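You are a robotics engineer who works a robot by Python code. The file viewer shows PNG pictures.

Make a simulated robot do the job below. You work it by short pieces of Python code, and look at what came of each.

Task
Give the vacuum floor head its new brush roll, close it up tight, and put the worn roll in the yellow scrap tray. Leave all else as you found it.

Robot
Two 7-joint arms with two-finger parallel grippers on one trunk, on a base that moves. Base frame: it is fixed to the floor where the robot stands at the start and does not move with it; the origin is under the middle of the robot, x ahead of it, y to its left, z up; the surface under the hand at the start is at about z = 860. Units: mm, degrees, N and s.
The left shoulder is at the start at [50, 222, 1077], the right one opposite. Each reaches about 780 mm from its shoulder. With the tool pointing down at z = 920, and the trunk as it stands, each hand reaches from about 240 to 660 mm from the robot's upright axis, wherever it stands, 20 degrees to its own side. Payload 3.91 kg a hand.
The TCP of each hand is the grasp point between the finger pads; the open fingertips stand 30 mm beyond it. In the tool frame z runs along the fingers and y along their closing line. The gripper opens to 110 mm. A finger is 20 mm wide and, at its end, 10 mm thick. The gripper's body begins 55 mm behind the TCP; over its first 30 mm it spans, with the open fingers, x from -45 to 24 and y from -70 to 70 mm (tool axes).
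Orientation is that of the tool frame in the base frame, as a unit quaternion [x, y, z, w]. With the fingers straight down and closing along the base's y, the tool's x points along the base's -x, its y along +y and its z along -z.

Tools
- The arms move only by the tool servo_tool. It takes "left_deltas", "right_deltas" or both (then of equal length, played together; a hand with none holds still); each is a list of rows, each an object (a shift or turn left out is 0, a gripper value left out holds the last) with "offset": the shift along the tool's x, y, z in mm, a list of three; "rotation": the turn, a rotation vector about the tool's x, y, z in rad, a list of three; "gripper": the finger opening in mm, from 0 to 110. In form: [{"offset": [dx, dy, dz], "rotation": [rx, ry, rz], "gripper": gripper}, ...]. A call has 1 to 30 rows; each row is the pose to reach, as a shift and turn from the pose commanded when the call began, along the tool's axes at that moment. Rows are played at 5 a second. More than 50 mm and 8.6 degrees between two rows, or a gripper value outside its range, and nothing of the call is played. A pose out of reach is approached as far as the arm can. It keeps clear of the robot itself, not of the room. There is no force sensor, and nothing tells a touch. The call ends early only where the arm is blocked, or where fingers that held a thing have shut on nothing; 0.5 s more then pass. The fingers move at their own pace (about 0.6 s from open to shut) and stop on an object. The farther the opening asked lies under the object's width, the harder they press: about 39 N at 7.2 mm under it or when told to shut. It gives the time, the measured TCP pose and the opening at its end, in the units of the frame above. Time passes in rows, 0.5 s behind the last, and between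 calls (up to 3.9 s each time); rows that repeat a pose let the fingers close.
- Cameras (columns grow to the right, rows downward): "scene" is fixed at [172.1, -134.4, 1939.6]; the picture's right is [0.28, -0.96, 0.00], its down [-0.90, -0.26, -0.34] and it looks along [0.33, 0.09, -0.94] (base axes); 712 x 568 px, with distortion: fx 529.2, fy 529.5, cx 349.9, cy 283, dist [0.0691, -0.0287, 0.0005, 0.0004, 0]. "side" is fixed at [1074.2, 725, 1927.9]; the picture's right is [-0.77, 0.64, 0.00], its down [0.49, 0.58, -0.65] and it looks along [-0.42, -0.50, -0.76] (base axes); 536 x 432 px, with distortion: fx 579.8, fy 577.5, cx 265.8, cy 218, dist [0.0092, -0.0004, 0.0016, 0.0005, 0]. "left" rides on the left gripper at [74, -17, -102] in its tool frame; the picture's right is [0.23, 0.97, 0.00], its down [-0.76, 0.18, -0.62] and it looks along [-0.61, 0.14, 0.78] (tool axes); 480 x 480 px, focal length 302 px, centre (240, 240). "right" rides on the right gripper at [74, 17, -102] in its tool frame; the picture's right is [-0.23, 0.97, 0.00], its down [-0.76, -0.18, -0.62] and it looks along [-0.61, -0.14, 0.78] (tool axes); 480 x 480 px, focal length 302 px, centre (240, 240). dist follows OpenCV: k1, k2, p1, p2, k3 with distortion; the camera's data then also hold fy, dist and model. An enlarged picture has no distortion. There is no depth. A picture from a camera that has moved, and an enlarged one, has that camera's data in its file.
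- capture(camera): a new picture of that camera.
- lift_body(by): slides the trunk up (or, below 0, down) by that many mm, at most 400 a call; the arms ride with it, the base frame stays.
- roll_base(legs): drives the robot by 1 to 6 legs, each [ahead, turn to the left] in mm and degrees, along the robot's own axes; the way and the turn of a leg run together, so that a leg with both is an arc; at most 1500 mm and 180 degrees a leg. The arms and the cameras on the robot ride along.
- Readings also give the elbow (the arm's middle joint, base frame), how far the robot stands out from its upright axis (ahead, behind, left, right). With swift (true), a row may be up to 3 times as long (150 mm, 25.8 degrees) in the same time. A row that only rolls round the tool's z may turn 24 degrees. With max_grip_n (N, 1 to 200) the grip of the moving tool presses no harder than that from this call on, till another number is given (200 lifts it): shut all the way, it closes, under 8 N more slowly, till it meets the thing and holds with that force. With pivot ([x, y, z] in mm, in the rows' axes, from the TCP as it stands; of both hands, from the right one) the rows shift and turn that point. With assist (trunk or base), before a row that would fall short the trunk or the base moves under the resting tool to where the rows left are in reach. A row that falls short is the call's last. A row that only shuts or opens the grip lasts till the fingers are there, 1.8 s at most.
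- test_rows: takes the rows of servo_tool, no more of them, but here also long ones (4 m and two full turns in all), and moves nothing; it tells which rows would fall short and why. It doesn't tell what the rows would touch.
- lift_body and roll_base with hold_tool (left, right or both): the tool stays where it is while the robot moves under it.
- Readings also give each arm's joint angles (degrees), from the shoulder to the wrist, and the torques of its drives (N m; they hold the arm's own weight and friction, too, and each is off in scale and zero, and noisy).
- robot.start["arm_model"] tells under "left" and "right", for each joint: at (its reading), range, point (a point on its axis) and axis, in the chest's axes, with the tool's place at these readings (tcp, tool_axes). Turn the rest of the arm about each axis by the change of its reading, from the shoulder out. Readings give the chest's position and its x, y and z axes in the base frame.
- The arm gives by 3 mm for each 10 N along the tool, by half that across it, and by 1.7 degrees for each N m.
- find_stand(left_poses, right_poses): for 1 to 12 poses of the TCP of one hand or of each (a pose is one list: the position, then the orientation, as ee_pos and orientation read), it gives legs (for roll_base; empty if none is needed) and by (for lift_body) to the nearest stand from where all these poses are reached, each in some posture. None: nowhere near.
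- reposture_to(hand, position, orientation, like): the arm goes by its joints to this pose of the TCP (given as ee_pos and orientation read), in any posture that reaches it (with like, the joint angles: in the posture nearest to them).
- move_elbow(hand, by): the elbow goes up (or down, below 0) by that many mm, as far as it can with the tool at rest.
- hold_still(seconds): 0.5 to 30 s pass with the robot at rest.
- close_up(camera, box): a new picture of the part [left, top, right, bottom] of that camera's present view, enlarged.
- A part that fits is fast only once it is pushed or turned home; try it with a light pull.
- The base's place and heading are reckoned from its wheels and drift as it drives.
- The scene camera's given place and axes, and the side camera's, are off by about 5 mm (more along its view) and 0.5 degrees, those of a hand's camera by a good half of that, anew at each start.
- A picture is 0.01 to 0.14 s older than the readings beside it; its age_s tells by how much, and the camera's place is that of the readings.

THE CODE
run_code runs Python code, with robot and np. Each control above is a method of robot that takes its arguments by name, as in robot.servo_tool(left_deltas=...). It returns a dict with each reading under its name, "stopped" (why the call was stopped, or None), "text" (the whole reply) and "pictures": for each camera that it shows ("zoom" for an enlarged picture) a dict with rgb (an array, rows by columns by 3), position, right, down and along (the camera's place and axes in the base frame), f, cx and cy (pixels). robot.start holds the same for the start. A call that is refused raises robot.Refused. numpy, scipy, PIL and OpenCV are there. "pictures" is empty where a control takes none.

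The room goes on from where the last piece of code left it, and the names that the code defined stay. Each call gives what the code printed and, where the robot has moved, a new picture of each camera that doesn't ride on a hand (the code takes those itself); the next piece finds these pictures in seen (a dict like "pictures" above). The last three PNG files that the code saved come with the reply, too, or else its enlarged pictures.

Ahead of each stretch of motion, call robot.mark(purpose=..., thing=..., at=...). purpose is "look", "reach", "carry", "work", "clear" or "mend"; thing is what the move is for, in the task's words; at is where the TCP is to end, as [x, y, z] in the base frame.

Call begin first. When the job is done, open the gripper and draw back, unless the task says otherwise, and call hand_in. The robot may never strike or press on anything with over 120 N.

Request:
begin()

```text
The code runs in /workdir/runs/start0.
time: 0.0
left_ee_pos: [313.8, 252.8, 1108.3]
left_orientation: [0.0, 1.0, -0.001, 0.0]
left_gripper_width: 109.8
left_joint angles: [-11.0, 128.8, 41.0, 115.6, -44.7, 93.3, -134.9]
left_joint torques: [6.52, 5.38, 4.62, -4.05, -0.02, 0.04, -0.08]
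left_elbow: [102.0, 446.7, 1264.6]
right_ee_pos: [477.4, -27.3, 1052.6]
right_orientation: [-0.001, 1.0, 0.0, 0.0]
right_gripper_width: 109.8
right_joint angles: [101.0, 10.8, -73.3, 71.7, -85.2, 111.0, -116.6]
right_joint torques: [14.64, 0.72, 5.0, 0.35, 0.05, 0.13, 0.0]
right_elbow: [337.5, -256.6, 1136.3]
trunk travel left (down, up): [-319.0, 163.0]
robot x, y, heading: [-1.7, -0.6, -0.0]
stands out: [523.0, 293.0, 520.0, 328.0]
chest position: [-0.9, -0.8, 1077.1]
chest axes: [[1.0, 0.0, 0.0], [0.0, 1.0, 0.0], [0.0, 0.0, 1.0]]
at 0 s; pictures: scene, side
```

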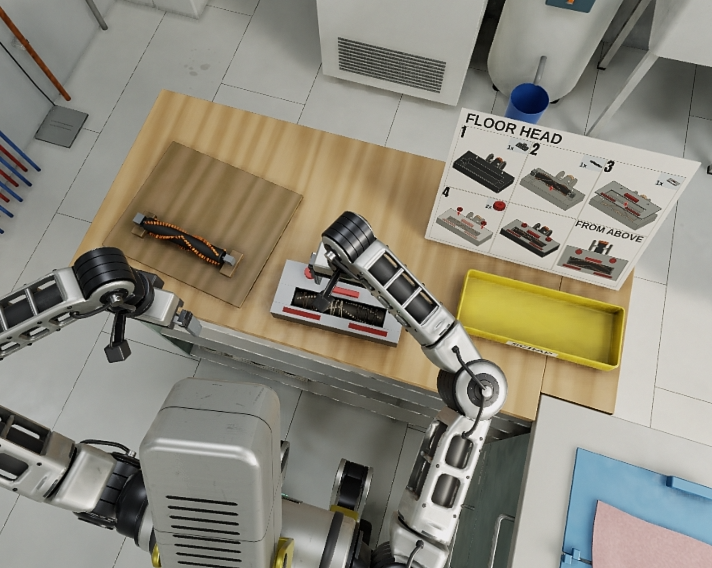

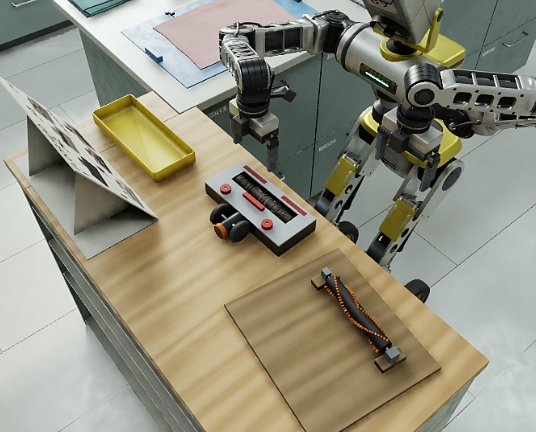

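```python
from PIL import Image
def save(p,name):
    Image.fromarray(p['rgb']).save(name)
r=robot.close_up(camera='scene',box=[420,100,710,300]); save(r['pictures']['zoom'],'a.png'); print(r['text'], r['pictures']['zoom']['rgb'].shape)
r=robot.close_up(camera='side',box=[190,145,330,265]); save(r['pictures']['zoom'],'b.png')
r=robot.capture(camera='right'); save(r['pictures']['right'],'c.png'); print(r['text'])
print(robot.start['arm_model'])
```

```text
2.53 times; it has an f, cx and cy of its own (571, 712, 3)
taken
{'left': {'at': [-10.97, 128.8, 40.98, 115.59, -44.71, 93.27, -134.89], 'range': [[-66.0, 170.0], [-23.0, 147.0], [-147.0, 147.0], [2.0, 144.0], [-164.0, 164.0], [-115.0, 115.0], [-172.0, 172.0]], 'point': [[50.0, 157.8, 0.0], [50.0, 222.2, 0.0], [60.6, 291.8, 54.9], [102.2, 446.0, 190.2], [176.6, 391.3, 209.7], [314.6, 252.8, 220.9], [314.6, 252.8, 165.9]], 'axis': [[0.0, -1.0, 0.0], [0.9817, 0.0, -0.1903], [-0.1192, -0.7794, -0.6151], [0.5318, 0.473, -0.7024], [-0.7047, 0.7072, -0.0573], [0.7084, 0.7058, 0.0], [-0.0001, 0.0002, 1.0]], 'slides': [False, False, False, False, False, False, False], 'tcp': [314.6, 252.8, 30.9], 'tool_axes': [[-1.0, -0.0002, -0.0001], [-0.0002, 1.0, -0.0002], [0.0001, -0.0002, -1.0]]}, 'right': {'at': [101.0, 10.77, -73.32, 71.71, -85.22, 111.0, -116.55], 'range': [[-66.0, 170.0], [-23.0, 147.0], [-147.0, 147.0], [2.0, 144.0], [-164.0, 164.0], [-115.0, 115.0], [-172.0, 172.0]], 'point': [[50.0, -157.8, 0.0], [50.0, -222.2, 0.0], [136.1, -238.9, 16.7], [339.4, -259.0, 62.1], [395.4, -191.5, 96.7], [477.2, -28.0, 167.0], [477.2, -28.0, 112.0]], 'axis': [[0.0, -1.0, 0.0], [0.1908, 0.0, -0.9816], [0.9643, -0.1868, 0.1874], [-0.2354, -0.282, 0.9301], [0.4174, 0.8349, 0.3588], [-0.8943, 0.4475, -0.001], [0.0011, -0.0001, -1.0]], 'slides':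 [False, False, False, False, False, False, False], 'tcp': [477.4, -28.0, -23.0], 'tool_axes': [[-1.0, 0.0005, -0.0011], [0.0005, 1.0, -0.0001], [0.0011, -0.0001, -1.0]]}}
at 0 s; pictures: a.png, b.png, c.png
```

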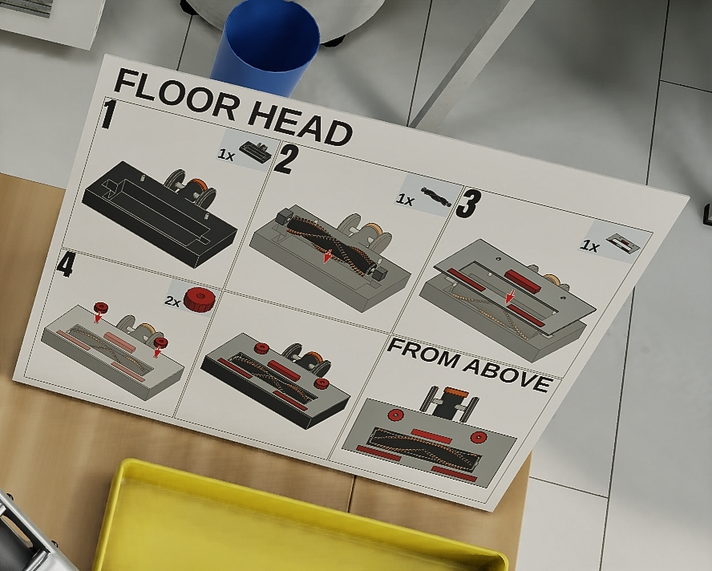

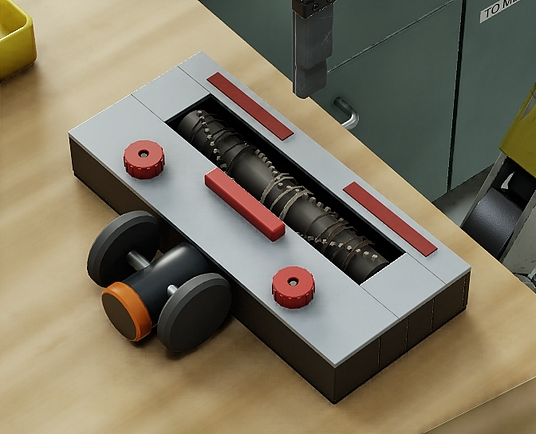

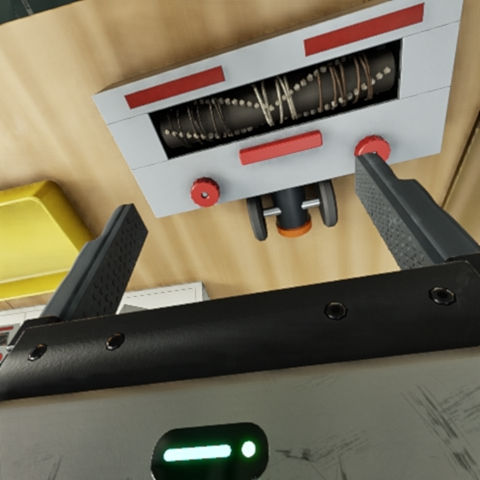

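```python
def cu(cam,box,name):
    r=robot.close_up(camera=cam,box=box); p=r['pictures']['zoom']; save(p,name); return p
cu('scene',[445,125,595,225],'a.png')
cu('scene',[575,160,695,245],'b.png')
cu('scene',[430,185,570,265],'c.png')
```

```text
at 0 s; pictures: a.png, b.png, c.png
```

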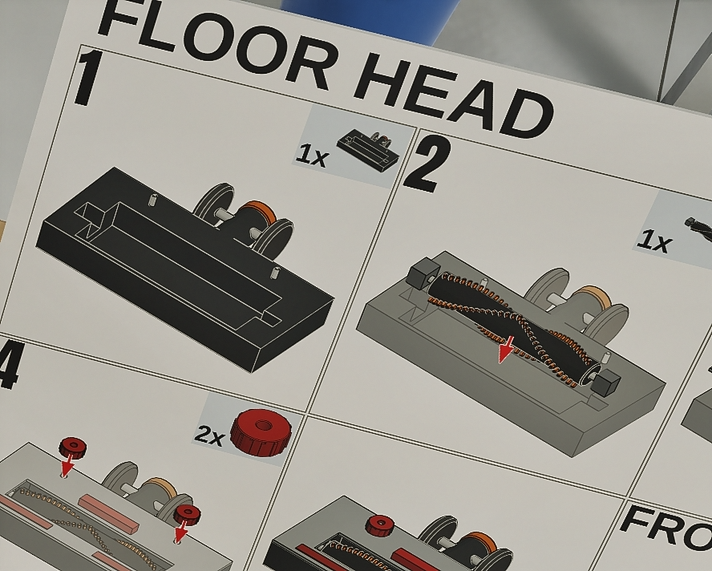

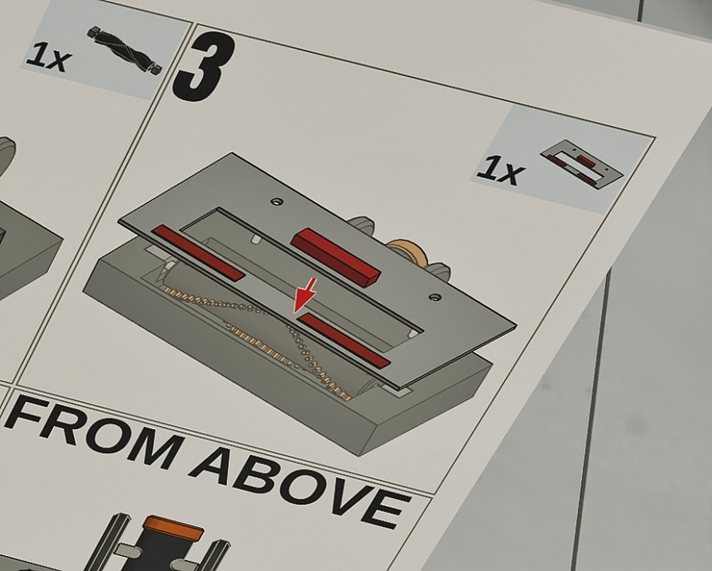

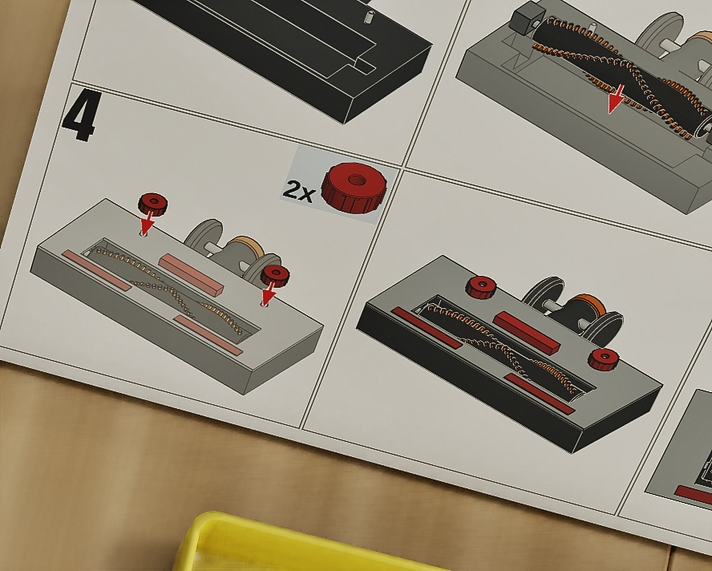

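```python
cu('scene',[550,215,650,295],'a.png')
pn1=cu('scene',[120,190,250,290],'b.png')
pn2=cu('side',[295,255,425,380],'c.png')
```

```text
at 0 s; pictures: a.png, b.png, c.png
```

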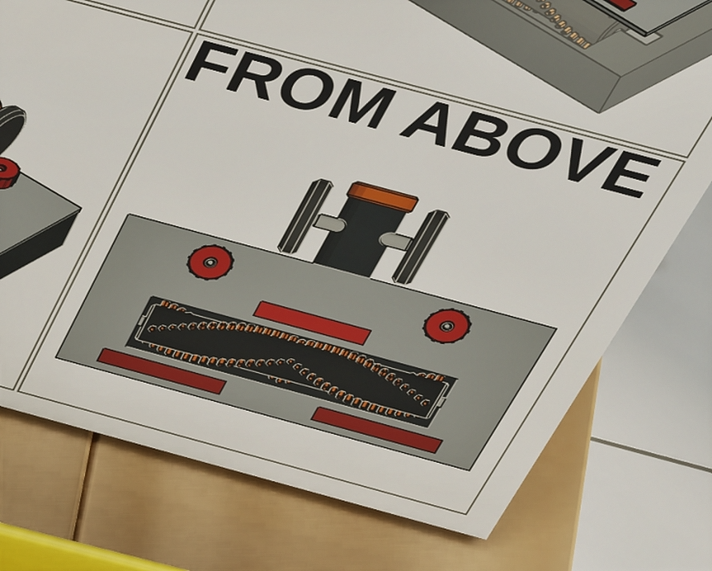

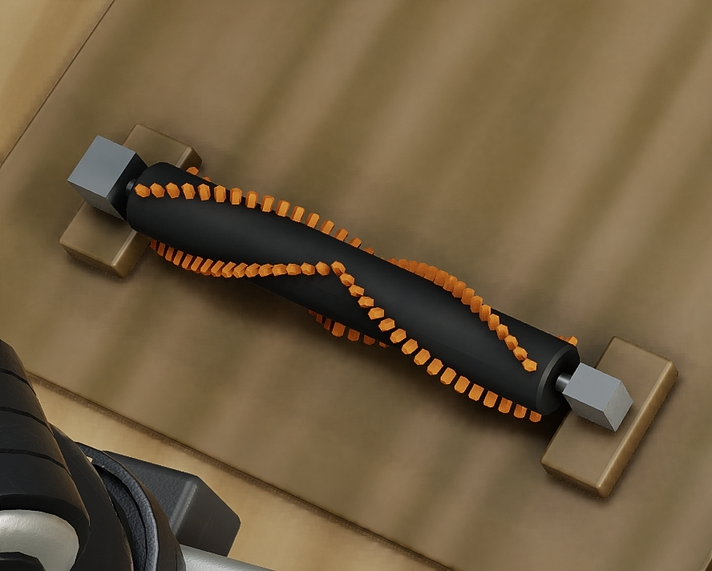

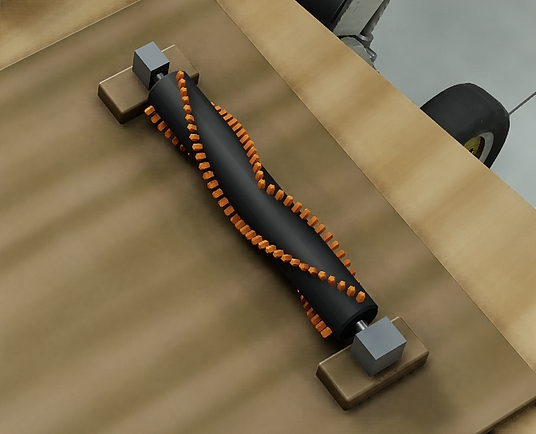

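```python
ph1=cu('scene',[265,245,410,360],'a.png')
ph2=cu('side',[200,155,320,260],'b.png')
ph3=cu('right',[80,0,480,260],'c.png')
for p in (ph1,ph2,ph3): print({k:(v if k!='rgb' else v.shape) for k,v in p.items()})
print(robot.start.keys())
```

```text
{'position': array([ 172.1, -134.4, 1939.6]), 'right': array([ 0.2778, -0.9606,  0.    ]), 'down': array([-0.904 , -0.2614, -0.3383]), 'along': array([ 0.325,  0.094, -0.941]), 'f': 2602.5, 'cx': 416.5, 'cy': 189.8, 'age_s': 0.092, 'rgb': (571, 712, 3)}
{'position': array([1074.2,  725. , 1927.9]), 'right': array([-0.7668,  0.6419,  0.    ]), 'down': array([ 0.4869,  0.5817, -0.6516]), 'along': array([-0.4183, -0.4996, -0.7586]), 'f': 2387.4, 'cx': 291.8, 'cy': 260.4, 'age_s': 0.053, 'rgb': (434, 536, 3)}
{'position': array([ 403.9,  -10. , 1156.7]), 'right': array([2.269e-01, 9.739e-01, 5.000e-04]), 'down': array([ 0.7608, -0.1776,  0.6242]), 'along': array([ 0.608 , -0.1413, -0.7813]), 'f': 363.0, 'cx': 192.0, 'cy': 288.0, 'age_s': 0.033, 'rgb': (480, 480, 3)}
dict_keys(['stopped', 'text', 'time', 'left_ee_pos', 'left_orientation', 'left_gripper_width', 'left_joint angles', 'left_joint torques', 'left_elbow', 'right_ee_pos', 'right_orientation', 'right_gripper_width', 'right_joint angles', 'right_joint torques', 'right_elbow', 'trunk travel left (down, up)', 'robot x, y, heading', 'stands out', 'chest position', 'chest axes', 'pictures', 'arm_model'])
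at 0 s; pictures: a.png, b.png, c.png
```

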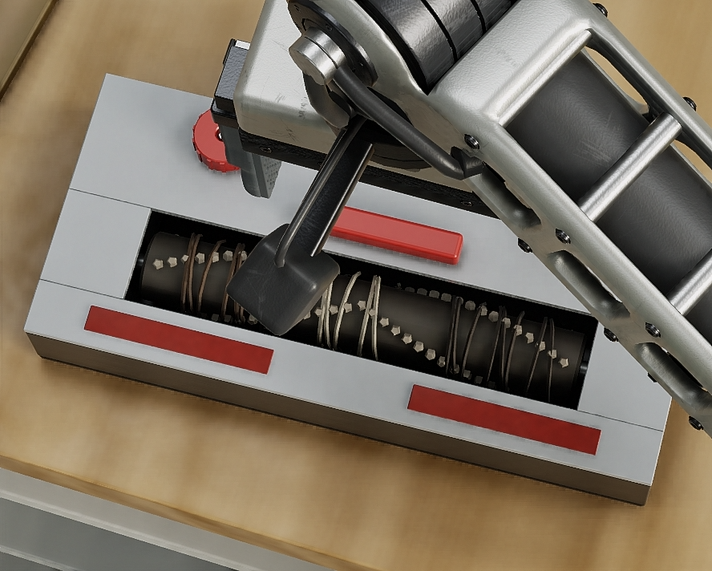

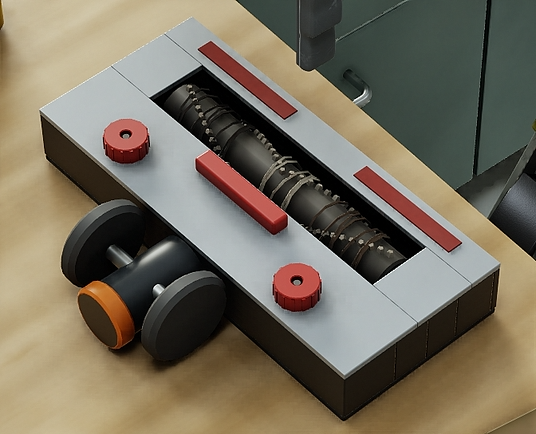

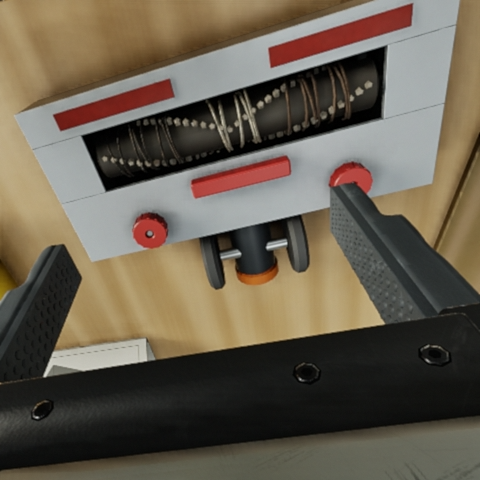

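```python
import cv2
from scipy.spatial.transform import Rotation as R, Slerp
np.set_printoptions(precision=1,suppress=True,linewidth=160)
def ray(p,uv):
    u,v=uv
    if 'dist' in p and p['dist'] is not None:
        K=np.array([[p['f'],0,p['cx']],[0,p.get('fy',p['f']),p['cy']],[0,0,1]],float)
        x,y=cv2.undistortPoints(np.array([[[u,v]]],float),K,np.array(p['dist'],float))[0,0]
    else:
        x=(u-p['cx'])/p['f']; y=(v-p['cy'])/p['f']
    d=p['along']+x*p['right']+y*p['down']; return np.array(p['position'],float),d/np.linalg.norm(d)
def onz(p,uv,z):
    o,d=ray(p,uv); return o+d*(z-o[2])/d[2]
def tri(*obs):
    A=np.zeros((3,3));b=np.zeros(3);rs=[]
    for p,uv in obs:
        o,d=ray(p,uv);M=np.eye(3)-np.outer(d,d);A+=M;b+=M@o;rs.append((o,M))
    X=np.linalg.solve(A,b); return X,np.array([np.linalg.norm(M@(X-o)) for o,M in rs])
def proj(p,X):
    d=np.array(X,float)-p['position']; z=d@p['along']; return np.array([p['cx']+p['f']*(d@p['right'])/z,p['cy']+p['f']*(d@p['down'])/z])
print('near-left',tri((ph1,(24,329)),(ph2,(500,264))))
print('near-right',tri((ph1,(651,486)),(ph2,(192,17)),(ph3,(14,115))))
print('far-left',tri((ph1,(107,73)),(ph2,(345,376)),(ph3,(433,183))))
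print('far-right',tri((ph2,(39,109)),(ph3,(92,261))))
print('win nl',tri((ph1,(124,299)),(ph2,(425,246)),(ph3,(386,45))))
print('win nr',tri((ph1,(579,410)),(ph2,(202,65)),(ph3,(82,136))))
print('win fl',tri((ph1,(151,208)),(ph2,(371,286)),(ph3,(383,118))))
print('win fr',tri((ph1,(598,318)),(ph2,(149,97)),(ph3,(106,191))))
print('nutR',tri((ph2,(126,134)),(ph3,(149.5,233.5))))
print('nutL',tri((ph2,(297,281)),(ph1,(221,135))))
print('handle',tri((ph2,(195,158)),(ph3,(195,197))),tri((ph2,(273,224)),(ph3,(291,174))))
print('bottom far-left', onz(ph2,(344,420),860))
print('big end top',tri((pn1,(68,180)),(pn2,(406,341))),tri((pn1,(100,135)),(pn2,(375,360))),tri((pn1,(137,152)),(pn2,(355,335))),tri((pn1,(105,198)),(pn2,(386,316))))
print('small end top',tri((pn1,(564,394)),(pn2,(169,62))),tri((pn1,(583,363)),(pn2,(150,71))),tri((pn1,(621,380)),(pn2,(134,50))),tri((pn1,(602,411)),(pn2,(153,41))))
print(robot.start['pictures']['scene'].keys())
```

```text
near-left (array([421.7, 116.8, 895.5]), array([8.7, 8.7]))
near-right (array([ 432.6, -148.3,  896. ]), array([10.2,  7.4,  9.3]))
far-left (array([542.3, 125.7, 904.6]), array([14. ,  6.9,  8.9]))
far-right (array([ 551.5, -130.9,  909. ]), array([2.2, 2.2]))
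win nl (array([447.9,  85.6, 905.3]), array([13.1,  6.4,  8.3]))
win nr (array([ 455.1, -109.8,  898.5]), array([12. ,  7.1, 10.5]))
win fl (array([489.4,  87.6, 903.9]), array([13.2,  5.9,  8.6]))
win fr (array([ 496. , -107.9,  899.6]), array([11.3,  5.8, 10.1]))
nutR (array([530.6, -72.8, 921.1]), array([1.4, 1.4]))
nutL (array([523.8,  60.6, 907.7]), array([7.5, 7.5]))
handle (array([510.7, -33.4, 919.7]), array([1.2, 1.2])) (array([508.7,  33.5, 919.5]), array([0.3, 0.3]))
bottom far-left [538.3 130.3 860. ]
big end top (array([534.6, 472.7, 892.1]), array([10.6, 10.6])) (array([556.5, 469.1, 891.4]), array([10.8, 10.8])) (array([553.6, 451.5, 891.7]), array([10.6, 10.6])) (array([531.4, 455.1, 892.3]), array([10.4, 10.4]))
small end top (array([502.9, 249.8, 894.6]), array([9.3, 9.3])) (array([516.9, 247.2, 894.8]), array([9.3, 9.3])) (array([514. , 230. , 896.3]), array([9., 9.])) (array([500. , 232.6, 896.1]), array([9., 9.]))
dict_keys(['position', 'right', 'down', 'along', 'f', 'cx', 'cy', 'fy', 'dist', 'model', 'age_s', 'rgb'])
at 0 s; pictures: none, as the robot has not moved
```

```python
pl0=robot.capture(camera='left')['pictures']['left']; save(pl0,'a.png')
pr0=robot.capture(camera='right')['pictures']['right']
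pz=cu('right',[165,150,245,230],'b.png')
pz2=cu('side',[205,165,295,240],'c.png')
print({k:(v if k!='rgb' else v.shape) for k,v in pl0.items()})
```

```text
{'position': array([ 241.1,  236.2, 1211.3]), 'right': array([-0.2,  1. , -0. ]), 'down': array([0.8, 0.2, 0.6]), 'along': array([ 0.6,  0.1, -0.8]), 'f': 302.5, 'cx': 240.0, 'cy': 240.0, 'age_s': 0.021, 'rgb': (480, 480, 3)}
at 0 s; pictures: a.png, b.png, c.png
```

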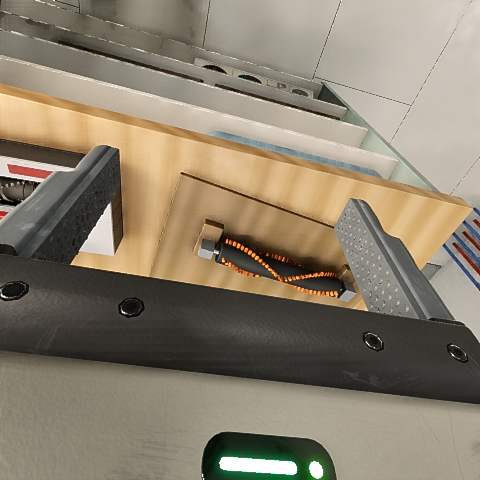

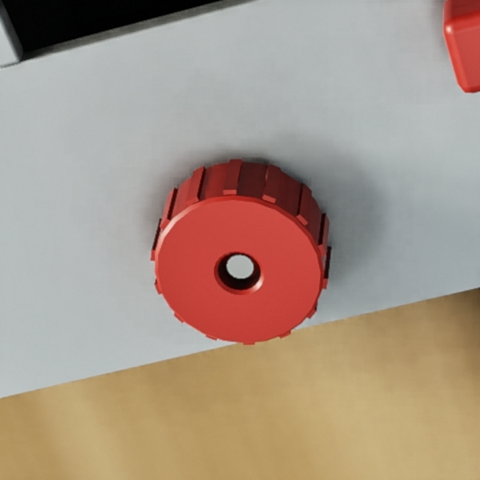

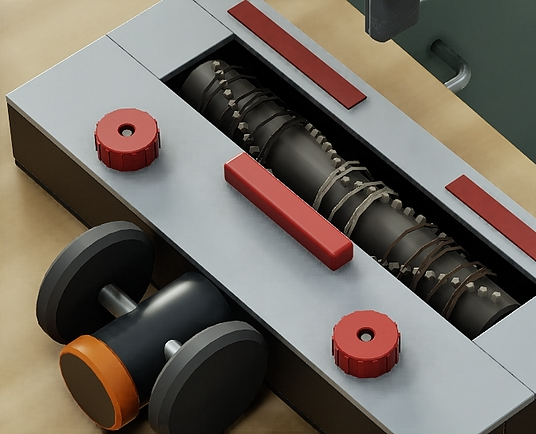

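```python
pl1=cu('left',[170,160,370,360],'a.png')
pl2=cu('left',[0,120,160,280],'b.png')
pl3=cu('left',[320,150,480,310],'c.png')
```

```text
at 0 s; pictures: a.png, b.png, c.png
```

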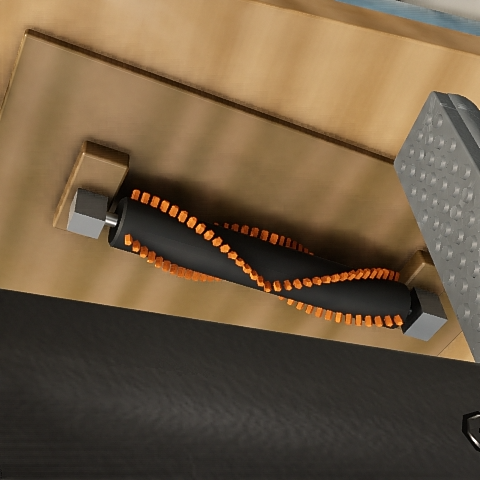

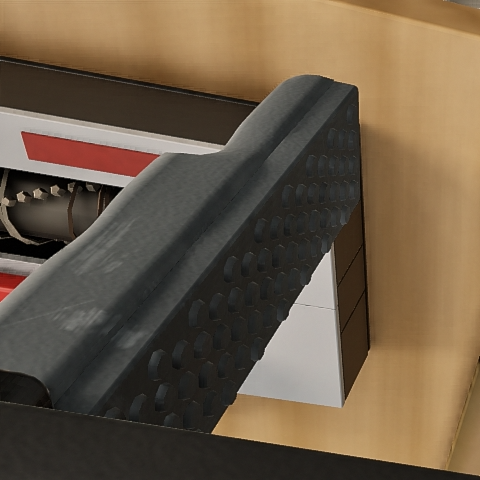

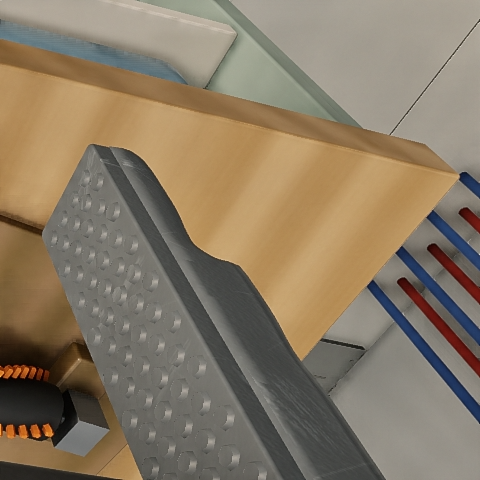

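```python
ps1=cu('scene',[60,80,340,320],'a.png')
ps2=cu('side',[215,235,500,432],'b.png')
ps3=cu('side',[220,100,310,180],'c.png')
```

```text
at 0 s; pictures: a.png, b.png, c.png
```

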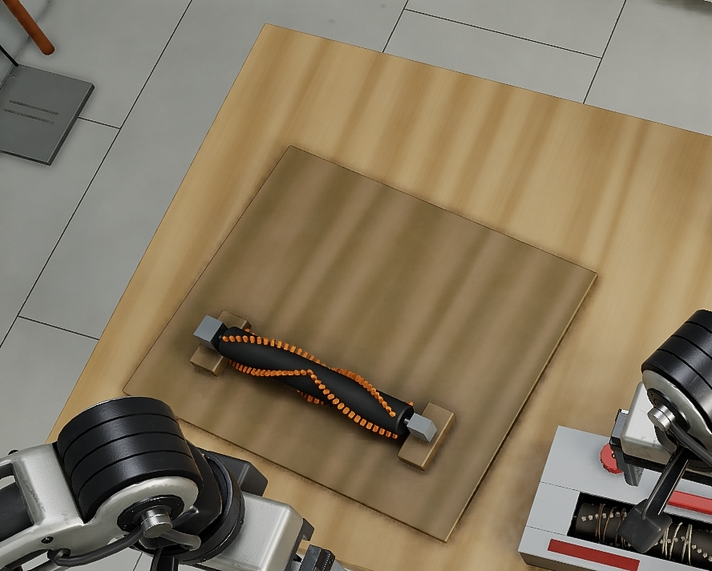

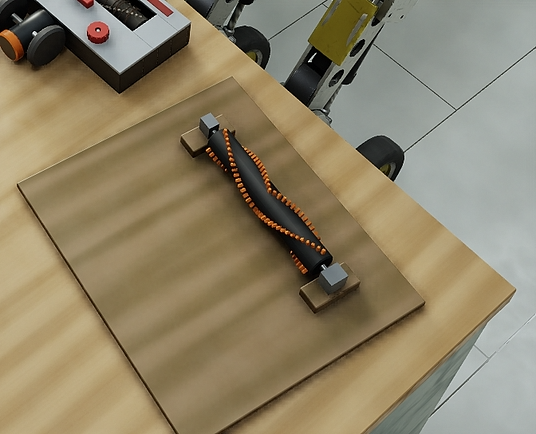

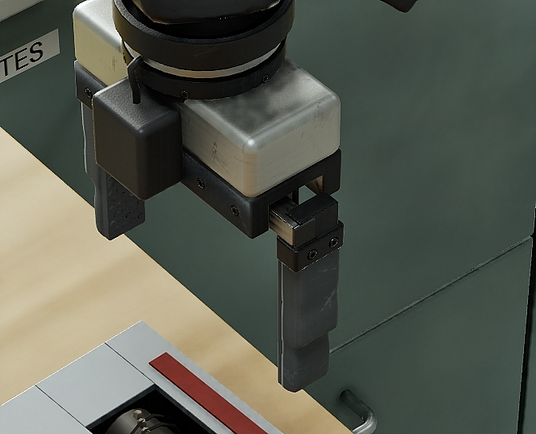

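```python
pr1=cu('right',[80,80,240,240],'a.png')
pr2=cu('right',[300,0,480,180],'b.png')
ps4=cu('side',[365,120,455,200],'c.png')
```

```text
at 0 s; pictures: a.png, b.png, c.png
```

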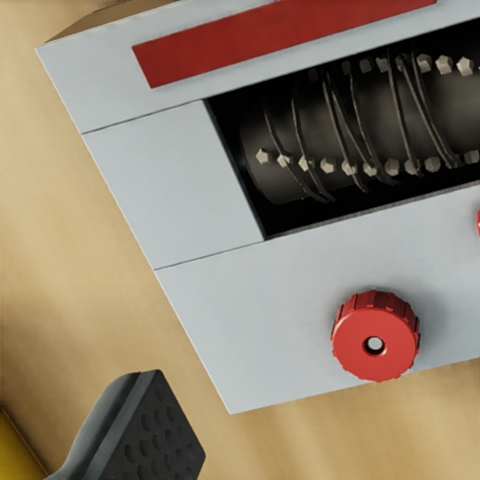

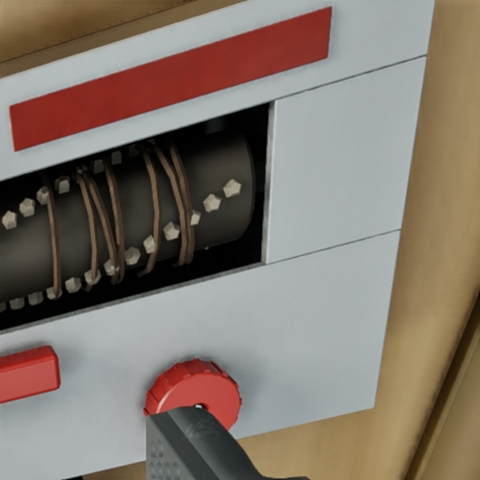

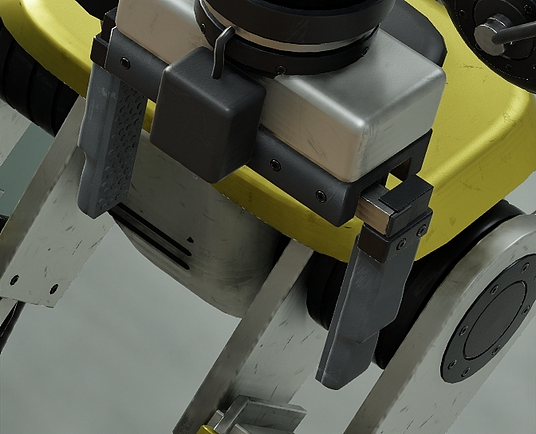

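```python
from scipy.optimize import least_squares
S=robot.start
def T(r,h): return np.array(r[h+'_ee_pos'],float),R.from_quat(r[h+'_orientation'])
def tp(r,h,v): p,q=T(r,h); return p+q.apply(v)
for nm,p,h in (('pl2',pl2,'left'),('pl3',pl3,'left'),('pr1',pr1,'right'),('pr2',pr2,'right'),('ph3',ph3,'right'),('ps3',ps3,'right'),('ps4',ps4,'left')):
    print(nm,[((x,y),proj(p,tp(S,h,[x,y,30]))) for x in (10,-10) for y in (54.9,-54.9)])
for nm,p,h in (('ps3',ps3,'right'),('ps4',ps4,'left')):
    print(nm,[((x,y),proj(p,tp(S,h,[x,y,30]))) for x in (10,-10) for y in (64.9,-64.9)])
print(S['right_orientation'],S['right_ee_pos'])
```

```text
pl2 [((10, 54.9), array([1049.7,  224.9])), ((10, -54.9), array([376.9,  79.9])), ((-10, 54.9), array([1000.2,  318.8])), ((-10, -54.9), array([377.2, 195.7]))]
pl3 [((10, 54.9), array([ 89.7, 134.9])), ((10, -54.9), array([-583.1,  -10.1])), ((-10, 54.9), array([ 40.2, 228.8])), ((-10, -54.9), array([-582.8,  105.7]))]
pr1 [((10, 54.9), array([814.8, 202.8])), ((10, -54.9), array([149.5, 347.2])), ((-10, 54.9), array([815.3, 317.2])), ((-10, -54.9), array([198.7, 440.2]))]
pr2 [((10, 54.9), array([137.6, 393.6])), ((10, -54.9), array([-453.8,  522. ])), ((-10, 54.9), array([138.1, 495.3])), ((-10, -54.9), array([-410. ,  604.6]))]
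ph3 [((10, 54.9), array([325.9, 177.1])), ((10, -54.9), array([ 59.8, 234.9])), ((-10, 54.9), array([326.1, 222.9])), ((-10, -54.9), array([ 79.5, 272.1]))]
ps3 [((10, 54.9), array([315.3, 369.5])), ((10, -54.9), array([149., 232.])), ((-10, 54.9), array([278.2, 391.6])), ((-10, -54.9), array([112.3, 252.3]))]
ps4 [((10, 54.9), array([349.9, 360.4])), ((10, -54.9), array([132.3, 205.1])), ((-10, 54.9), array([315. , 385.3])), ((-10, -54.9), array([ 97.4, 227.8]))]
ps3 [((10, 64.9), array([331.1, 382.6])), ((10, -64.9), array([134.5, 220. ])), ((-10, 64.9), array([294. , 404.9])), ((-10, -64.9), array([ 97.9, 240.2]))]
ps4 [((10, 64.9), array([370.8, 375.2])), ((10, -64.9), array([113.5, 191.6])), ((-10, 64.9), array([335.8, 400.3])), ((-10, -64.9), array([ 78.6, 214.1]))]
[-0.001, 1.0, 0.0, 0.0] [477.4, -27.3, 1052.6]
at 0 s; pictures: none, as the robot has not moved
```

```python
CAMS=['scene','side','left','right']
corr={c:np.zeros(6) for c in CAMS}
def fix(p,cam,c=None):
    c=corr[cam] if c is None else c
    M=np.array([p['right'],p['down'],p['along']]).T
    U,_,Vt=np.linalg.svd(M); M=U@Vt
    M2=M@R.from_rotvec(np.radians(c[3:])).as_matrix()
    q=dict(p); q['position']=p['position']+M@c[:3]; q['right'],q['down'],q['along']=M2.T
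    return q
OBS=[];KNOWN={}
def ob(name,cam,p,uv,s=1.5): OBS.append((name,cam,{k:v for k,v in p.items() if k!='rgb'},np.array(uv,float),s))
for n,a,b in [('nl',(24,329),(500,264)),('nr',(651,486),(192,17)),('fl',(107,73),(345,376)),('fr',None,(39,109)),('wnl',(124,299),(425,246)),('wnr',(579,410),(202,65)),('wfl',(151,208),(371,286)),('wfr',(598,318),(149,97)),('snl',(39,280),(471,285)),('sfl',(70,190),(418,324)),('snr',(663,431),(164,34)),('sfr',None,(110,66))]:
    if a: ob('P'+n,'scene',ph1,a)
    ob('P'+n,'side',ph2,b)
for n,a in [('nr',(35,49)),('fr',(230,414)),('wnr',(203,98)),('wfr',(265,240)),('snr',(81,134)),('sfr',(154,270))]: ob('P'+n,'right',pr1,a)
for n,a in [('fl',(374,407)),('wnl',(275,100)),('wfl',(267,264)),('snl',(426,56)),('sfl',(401,230))]: ob('P'+n,'right',pr2,a)
ob('Pfl','left',pl2,(342,407)); ob('Psfl','left',pl2,(336,309))
ob('nutR','right',pz,(239,273)); ob('nutR','side',pz2,(126.5,129.5))
ob('nutL','side',pz2,(366.5,334)); ob('nutL','scene',ph1,(222,135),3); ob('nutL','right',pr2,(199,410),3)
for n,a,b,c in [('b1',(68,180),(406,341),(447,319)),('b2',(100,135),(375,360),(428,341)),('b3',(137,152),(355,335),(404,333)),('b4',(105,198),(386,316),(422,312)),
                ('s1',(564,394),(169,62),(104,221)),('s2',(583,363),(150,71),(97,238)),('s3',(621,380),(134,50),(67,230)),('s4',(602,411),(153,41),(74,212))]:
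    ob(n,'scene',pn1,a);ob(n,'side',pn2,b);ob(n,'left',pl1,c)
ob('Mnr','scene',ps1,(446,541));ob('Mnr','side',ps2,(232,77));ob('Mnr','left',pl1,(27,33))
ob('Mfr','scene',ps1,(597,272));ob('Mfr','side',ps2,(17,184))
ob('Mnl','scene',ps1,(123,390));ob('Mnl','side',ps2,(425,303))
ob('Tnl','side',ps2,(516,290));ob('Tnl','left',pl3,(460,177))
def kn(name,X,s): KNOWN[name]=(np.array(X,float),s)
for n,h,v,lst in [('lf1','left',[10,-54.9,30],[('left',pl2,(359,86))]),('lf2','left',[-10,-54.9,30],[('left',pl2,(361,200)),('side',ps4,(94,221))]),
    ('lf3','left',[10,54.9,30],[('left',pl3,(90,142))]),('lf4','left',[-10,54.9,30],[('left',pl3,(41,236)),('side',ps4,(314,380))]),
    ('rf1','right',[10,-54.9,30],[('right',pr1,(160,368)),('side',ps3,(146,222))]),('rf2','right',[-10,-54.9,30],[('right',pr1,(207,457)),('side',ps3,(110,242))]),
    ('rf3','right',[10,54.9,30],[('right',pr2,(146,416))]),('rf4','right',[-10,54.9,30],[('right',ph3,(331,230)),('side',ps3,(277,383))])]:
    kn(n,tp(S,h,v),0.6)
    for c,p,uv in lst: ob(n,c,p,uv,2)
def BA(verbose=True):
    global PTS
    names=sorted({o[0] for o in OBS}); idx={n:i for i,n in enumerate(names)}
    X0=[]
    for n in names:
        oo=[(fix(o[2],o[1]),o[3]) for o in OBS if o[0]==n]
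        X0.append(KNOWN[n][0] if n in KNOWN else (tri(*oo)[0] if len(oo)>1 else onz(*oo[0],900)))
    x0=np.r_[np.concatenate([corr[c] for c in CAMS]),np.ravel(X0)]
    def f(x):
        cs={c:x[6*i:6*i+6] for i,c in enumerate(CAMS)}; X=x[24:].reshape(-1,3); r=[];cache={}
        for n,c,p,uv,s in OBS:
            k=(c,tuple(p['position']),tuple(p['right']))
            if k not in cache: cache[k]=fix(p,c,cs[c])
            q=dict(cache[k],f=p['f'],cx=p['cx'],cy=p['cy'])
            r+=list((proj(q,X[idx[n]])-uv)/s)
        for c in CAMS:
            k=1 if c in('scene','side') else .6
            r+=list(cs[c]/(k*np.array([4,4,7,.4,.4,.4])))
        for n,(K,s) in KNOWN.items(): r+=list((X[idx[n]]-K)/s)
        for g in 'PMbs':
            z=np.array([X[idx[n]][2] for n in names if n[0]==g]); r+=list((z-z.mean())/.2)
        r+=[(X[idx[n]][2]-860)/3 for n in names if n[0]=='T']
        return np.array(r)
    s=least_squares(f,x0,loss='soft_l1',f_scale=2)
    for i,c in enumerate(CAMS): corr[c]=s.x[6*i:6*i+6]
    PTS=dict(zip(names,s.x[24:].reshape(-1,3)))
    sd=np.sqrt(np.diag(np.linalg.pinv(s.jac.T@s.jac)))
    if verbose:
        print('cost',s.cost,len(s.fun))
        for c in CAMS: print(c,np.round(corr[c],2).tolist())
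        for n in names: print(n,PTS[n],sd[24+3*idx[n]:27+3*idx[n]])
        for i,o in enumerate(OBS):
            if np.abs(s.fun[2*i:2*i+2]).max()>1.7: print('res',o[0],o[1],s.fun[2*i:2*i+2]*o[4])
BA()
```

```text
cost 19.216784570244968 244
scene [-1.71, -0.8, -1.75, 0.14, -1.06, 0.05]
side [-1.06, -1.76, 2.96, -0.23, 0.1, -0.1]
left [0.49, -1.01, 3.3, 0.22, 0.24, 0.05]
right [-1.53, -2.9, -1.71, 0.05, -0.01, -0.04]
Mfr [715.9 160.4 865.9] [1.5 1.4 1.5]
Mnl [476.1 548.7 865.9] [1.6 1.6 1.5]
Mnr [421.4 206.1 865.9] [1.  0.8 1.5]
Pfl [541.9 135.4 902.7] [0.7 0.7 0.8]
Pfr [ 550.5 -132.5  902.7] [0.8 0.9 0.8]
Pnl [422.9 131.5 902.7] [0.7 0.7 0.8]
Pnr [ 431.8 -136.5  902.7] [0.7 0.8 0.8]
Psfl [487.3 133.7 902.7] [0.6 0.6 0.8]
Psfr [ 496.1 -134.1  902.7] [0.7 0.9 0.8]
Psnl [445.6 132.1 902.7] [0.6 0.6 0.8]
Psnr [ 454.4 -135.6  902.7] [0.6 0.8 0.8]
Pwfl [488.5  97.3 902.7] [0.6 0.6 0.8]
Pwfr [494.5 -97.7 902.7] [0.7 0.7 0.8]
Pwnl [446.8  95.4 902.7] [0.6 0.6 0.8]
Pwnr [453.3 -99.4 902.7] [0.6 0.7 0.8]
Tnl [386.2 599.8 859.1] [1.3 1.7 1.6]
b1 [534.3 485.2 904.9] [1.1 1.1 1.1]
b2 [556.1 481.7 904.9] [1.1 1.1 1.1]
b3 [553.2 464.3 904.9] [1.1 1.  1.1]
b4 [531.3 467.6 904.9] [1.  1.  1.1]
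lf1 [ 304.1  197.7 1078.6] [0.4 0.4 0.6]
lf2 [ 323.8  197.6 1078. ] [0.4 0.4 0.5]
lf3 [ 303.8  307.7 1078.2] [0.4 0.5 0.5]
lf4 [ 323.7  307.9 1078. ] [0.4 0.5 0.5]
nutL [524.4  75.4 914.8] [0.7 0.7 1.1]
nutR [529.9 -73.9 914.9] [0.7 0.6 1. ]
rf1 [ 467.6  -82.5 1022.8] [0.4 0.5 0.5]
rf2 [ 487.3  -82.5 1022.7] [0.4 0.5 0.5]
rf3 [ 467.5   27.9 1022.8] [0.5 0.5 0.6]
rf4 [ 487.1   28.1 1022.6] [0.5 0.5 0.5]
s1 [503.3 263.8 905.1] [0.8 0.7 0.9]
s2 [517.2 261.6 905.1] [0.8 0.8 0.9]
s3 [514.6 244.6 905.2] [0.8 0.7 0.9]
s4 [500.6 246.9 905.2] [0.8 0.7 0.9]
at 0 s; pictures: none, as the robot has not moved
```

```python
Q0=R.from_quat([0,1,0,0])
def Q(yaw): return R.from_euler('z',yaw,degrees=True)*Q0
CMD={'right':[np.array(S['right_ee_pos'],float),0.0,110.],'left':[np.array(S['left_ee_pos'],float),0.0,110.]}
def rows_from(h,poses):
    p0,y0,g0=CMD[h]; q0=Q(y0); out=[]
    for p,y,g in poses:
        d={'offset':q0.inv().apply(np.array(p,float)-p0).tolist(),'rotation':[0,0,float(-np.radians(y-y0))]}
        if g is not None: d['gripper']=float(g)
        out.append(d)
    return out
def test(h,poses):
    r=robot.test_rows(**{h+'_deltas':rows_from(h,poses)}); print(r['text']); return r
nR=PTS['nutR'].copy(); nL=PTS['nutL'].copy()
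test('right',[([530,-74,1010],-130,50),([530,-74,975],-260,50),([530,-74,935],-260,50)]+[([530,-74,935],y,50) for y in range(-240,81,20)])
test('right',[([530,-74,1010],-130,50),([530,-74,975],-260,50),([530,-74,935],-260,50)]+[([530,-74,935],y,50) for y in range(-270,-341,-10)])
f1=fix(pz,'right'); print('nut dia',np.linalg.norm(onz(f1,(155,280),914)-onz(f1,(324,258),914)))
print('stud top',tri((fix(pz,'right'),(239.5,266)),(fix(pz2,'side'),(127,132))))
fz=fix(pz2,'side');f3=fix(ph3,'right');fs=fix(ph1,'scene')
print('handle',tri((fz,(224,166)),(f3,(195,197))),tri((fz,(333,258)),(f3,(291,174))),tri((fz,(353,243)),(f3,(289,159))),tri((fz,(244,152)),(f3,(192,184)),(fs,(458,259))))
pt1=cu('scene',[445,250,640,390],'a.png'); pt2=cu('side',[80,85,210,190],'b.png')
```

```text
right hand would fall short: row 19, 20 (row 19: joint 7 at its end (1 is at the shoulder); short by 2.0 mm and 15.0 degrees; another posture of the arm reaches the last pose; with assist the robot looks for a place from which the rows are in reach)
right hand would fall short: row 10, 11 (row 10: joint 3, 7 at its end (1 is at the shoulder); short by 2.0 mm and 11.0 degrees; another posture of the arm reaches the last pose; with assist the robot looks for a place from which the rows are in reach)
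nut dia 26.342544320641107
stud top (array([529.7, -74. , 913.2]), array([0.1, 0.1]))
handle (array([509.6, -34.1, 911.4]), array([0.2, 0.2])) (array([507.7,  34.1, 912.1]), array([0.1, 0.1])) (array([496.7,  33.4, 912.7]), array([0., 0.])) (array([499.3, -34.3, 912.6]), array([0.2, 0.7, 0.8]))
at 0 s; pictures: scene, side, a.png, b.png
```

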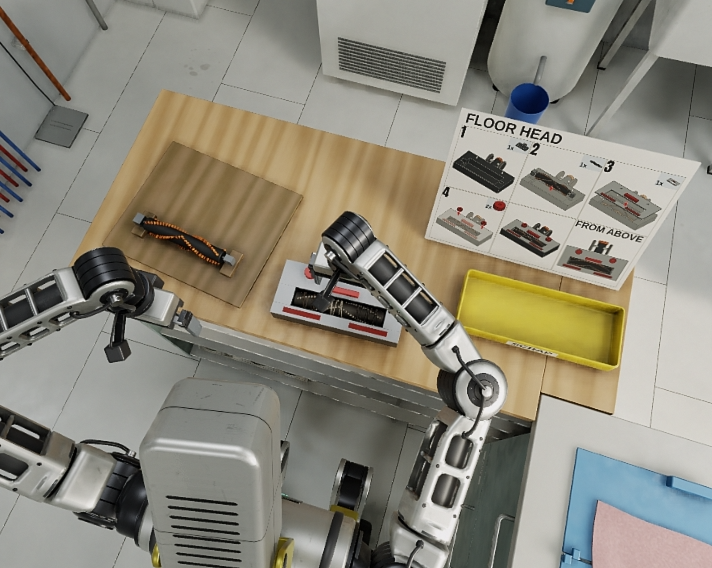

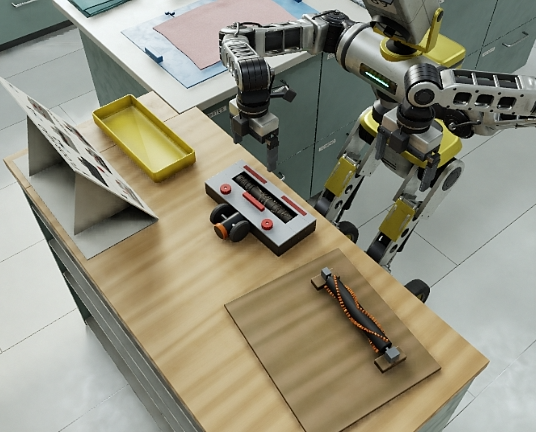

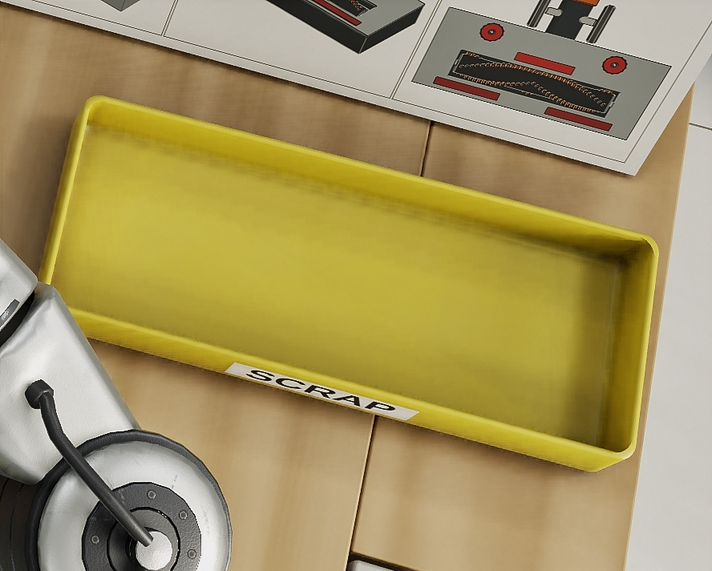

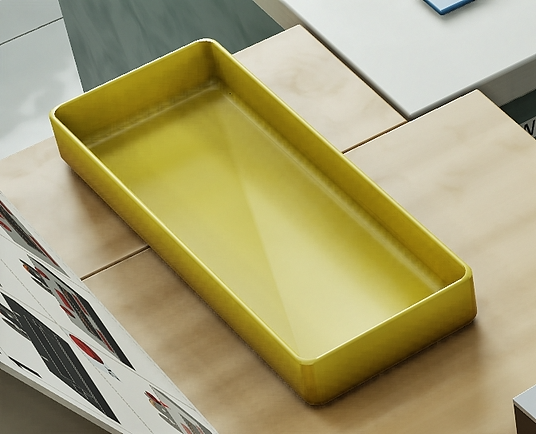

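```python
LAST={}
def play(right=None,left=None,**kw):
    global LAST
    a={}
    n=max(len(right or []),len(left or []))
    for h,ps in (('right',right),('left',left)):
        if ps: a[h+'_deltas']=rows_from(h,list(ps)+[ps[-1]]*(n-len(ps)))
    r=robot.servo_tool(**a,**kw); LAST=r
    for h,ps in (('right',right),('left',left)):
        if ps:
            gs=[g for _,_,g in ps if g is not None]
            CMD[h]=[np.array(ps[-1][0],float),ps[-1][1],gs[-1] if gs else CMD[h][2]]
            p,q=T(r,h); e=(q*Q(CMD[h][1]).inv()).as_rotvec(degrees=True)
            print(h,'t',r['time'],'pos',p,'err',p-CMD[h][0],'rot err',np.round(e,2).tolist(),'yaw',round(CMD[h][1],1),'grip',r[h+'_gripper_width'],'\n   q',r[h+'_joint angles'],'tq',r[h+'_joint torques'])
    if r['stopped']: print('STOPPED',r['stopped'])
    return r
def ease(n,a=2):
    v=np.minimum(1,np.minimum(np.arange(1,n+1),np.arange(n,0,-1))/(a+0.0)); return np.cumsum(v)/v.sum()
def seg(a,b,v=40,w=22,n=None,acc=2):
    pa,ya,ga=a;pb,yb,gb=b;pa=np.array(pa,float);pb=np.array(pb,float)
    if n is None:
        n=1
        while True:
            m=np.diff(np.r_[0,ease(n,acc)]).max()
            if m*np.linalg.norm(pb-pa)<=v and m*abs(yb-ya)<=w: break
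            n+=1
    return [(pa+(pb-pa)*s,ya+(yb-ya)*s,gb) for s in ease(n,acc)]
robot.mark(purpose='reach',thing='right thumb nut of the floor head',at=[529.8,-74,935])
ps=seg(CMD['right'],([529.8,-74,965],-270,46))
print(len(ps))
r=play(right=ps)
print(r['pictures'].keys())
pa=robot.capture(camera='right')['pictures']['right']; save(pa,'a.png')
def cuat(cam,X,half,name):
    p=robot.capture(camera=cam)['pictures'][cam]; u,v=proj(fix(p,cam),X); H,W=p['rgb'].shape[:2]; hv=half*H/W
    u=min(max(u,half),W-half); v=min(max(v,hv),H-hv)
    return cu(cam,[int(u-half),int(v-hv),int(u+half),int(v+hv)],name)
pb=cuat('right',nR+[0,0,10],90,'b.png'); print(proj(fix(pb,'right'),nR)); rb=r
```

```text
14
Traceback (most recent call last):
  File "code13", line 31, in <module>
    r=play(right=ps)
  File "code13", line 8, in play
    r=robot.servo_tool(**a,**kw); LAST=r
Refused: row 1 steps farther than a row can; nothing moved
at 0 s; pictures: scene, side
```

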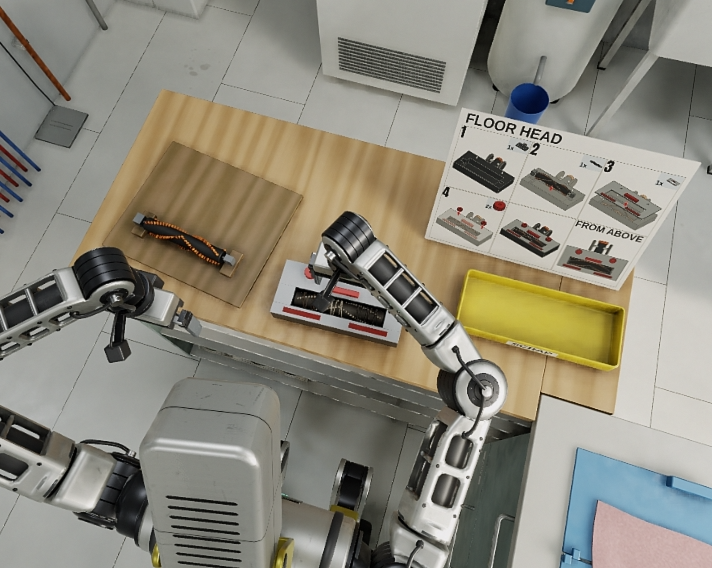

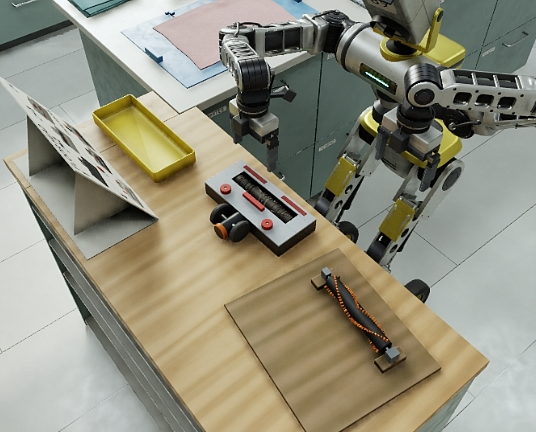

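```python
def cuat(cam,X,half,name):
    p=robot.capture(camera=cam)['pictures'][cam]; u,v=proj(fix(p,cam),X); H,W=p['rgb'].shape[:2]; hv=half*H/W
    u=min(max(u,half),W-half); v=min(max(v,hv),H-hv)
    return cu(cam,[int(u-half),int(v-hv),int(u+half),int(v+hv)],name)
r=play(right=ps,swift=True)
print(r['pictures'].keys())
pa=robot.capture(camera='right')['pictures']['right']; save(pa,'a.png')
pb=cuat('right',nR+[0,0,10],90,'b.png'); print(proj(fix(pb,'right'),nR)); rb=r
```

```text
right t 3.4 pos [529.9 -73.9 965.3] err [0.1 0.1 0.3] rot err [-0.0, 0.16, -0.0] yaw -270.0 grip 46.0 
   q [109.8, 14.5, -108.6, 67.2, -67.1, 85.7, 138.8] tq [15.26, 1.18, 5.15, -1.12, 0.01, 0.06, 0.09]
dict_keys([])
[240.5 218.5]
at 3 s; pictures: scene, side, a.png, b.png
```

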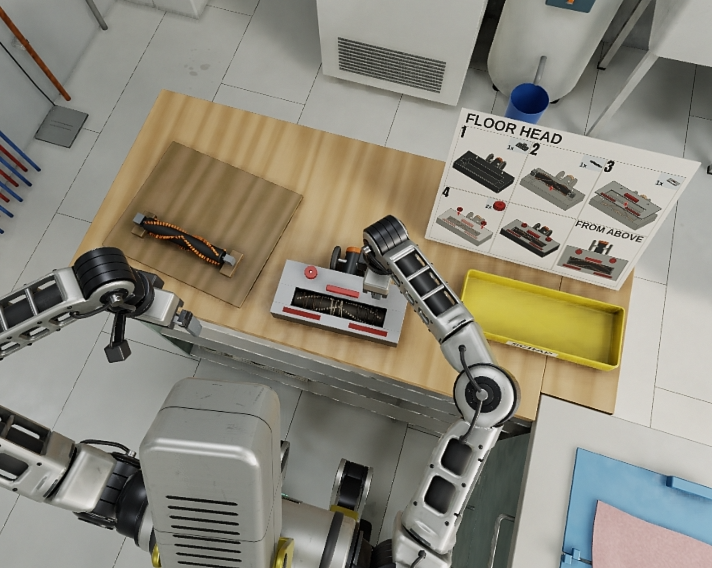

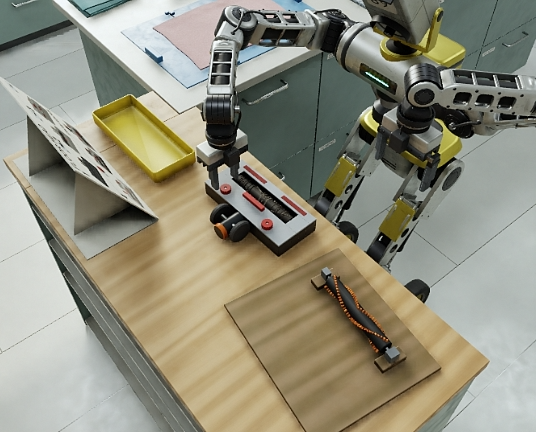

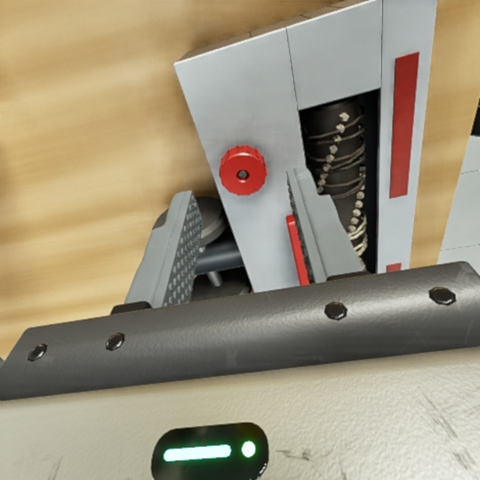

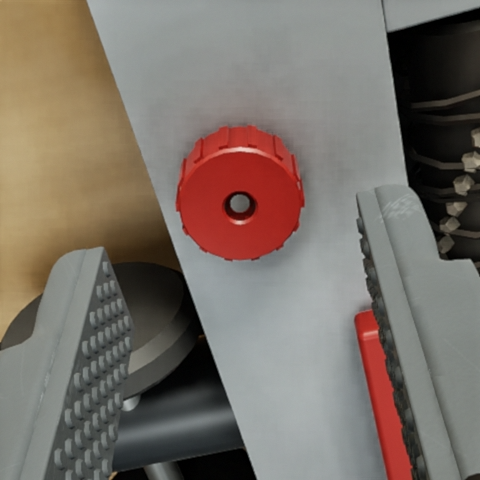

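```python
pc=cu('right',[160,0,440,240],'a.png')
pd=cu('scene',[265,235,410,355],'b.png')
pe=cu('side',[195,135,285,207],'c.png')
for n in ('Pfr','Psfr','Pwfr','Pwnr'): print(n,proj(fix(pc,'right'),PTS[n]))
print([((x,y),proj(fix(pb,'right'),tp(rb,'right',[x,y,30]))) for x in (10,-10) for y in (23,-23)])
print([((x,y),proj(fix(pe,'side'),tp(rb,'right',[x,y,30]))) for x in (10,-10) for y in (23,-23)])
print(proj(fix(pd,'scene'),nL))
```

```text
Pfr [ 24.8 120. ]
Psfr [215.9  60. ]
Pwfr [237.4 197.5]
Pwnr [377.  158.4]
[((10, 23), array([355.3, 195.7])), ((10, -23), array([109.7, 247.5])), ((-10, 23), array([369.4, 288.8])), ((-10, -23), array([141.5, 333. ]))]
[((10, 23), array([209.5, 239.5])), ((10, -23), array([117.8, 292.6])), ((-10, 23), array([240. , 266.9])), ((-10, -23), array([148.1, 320.7]))]
[227.9 175.8]
at 3 s; pictures: a.png, b.png, c.png
```

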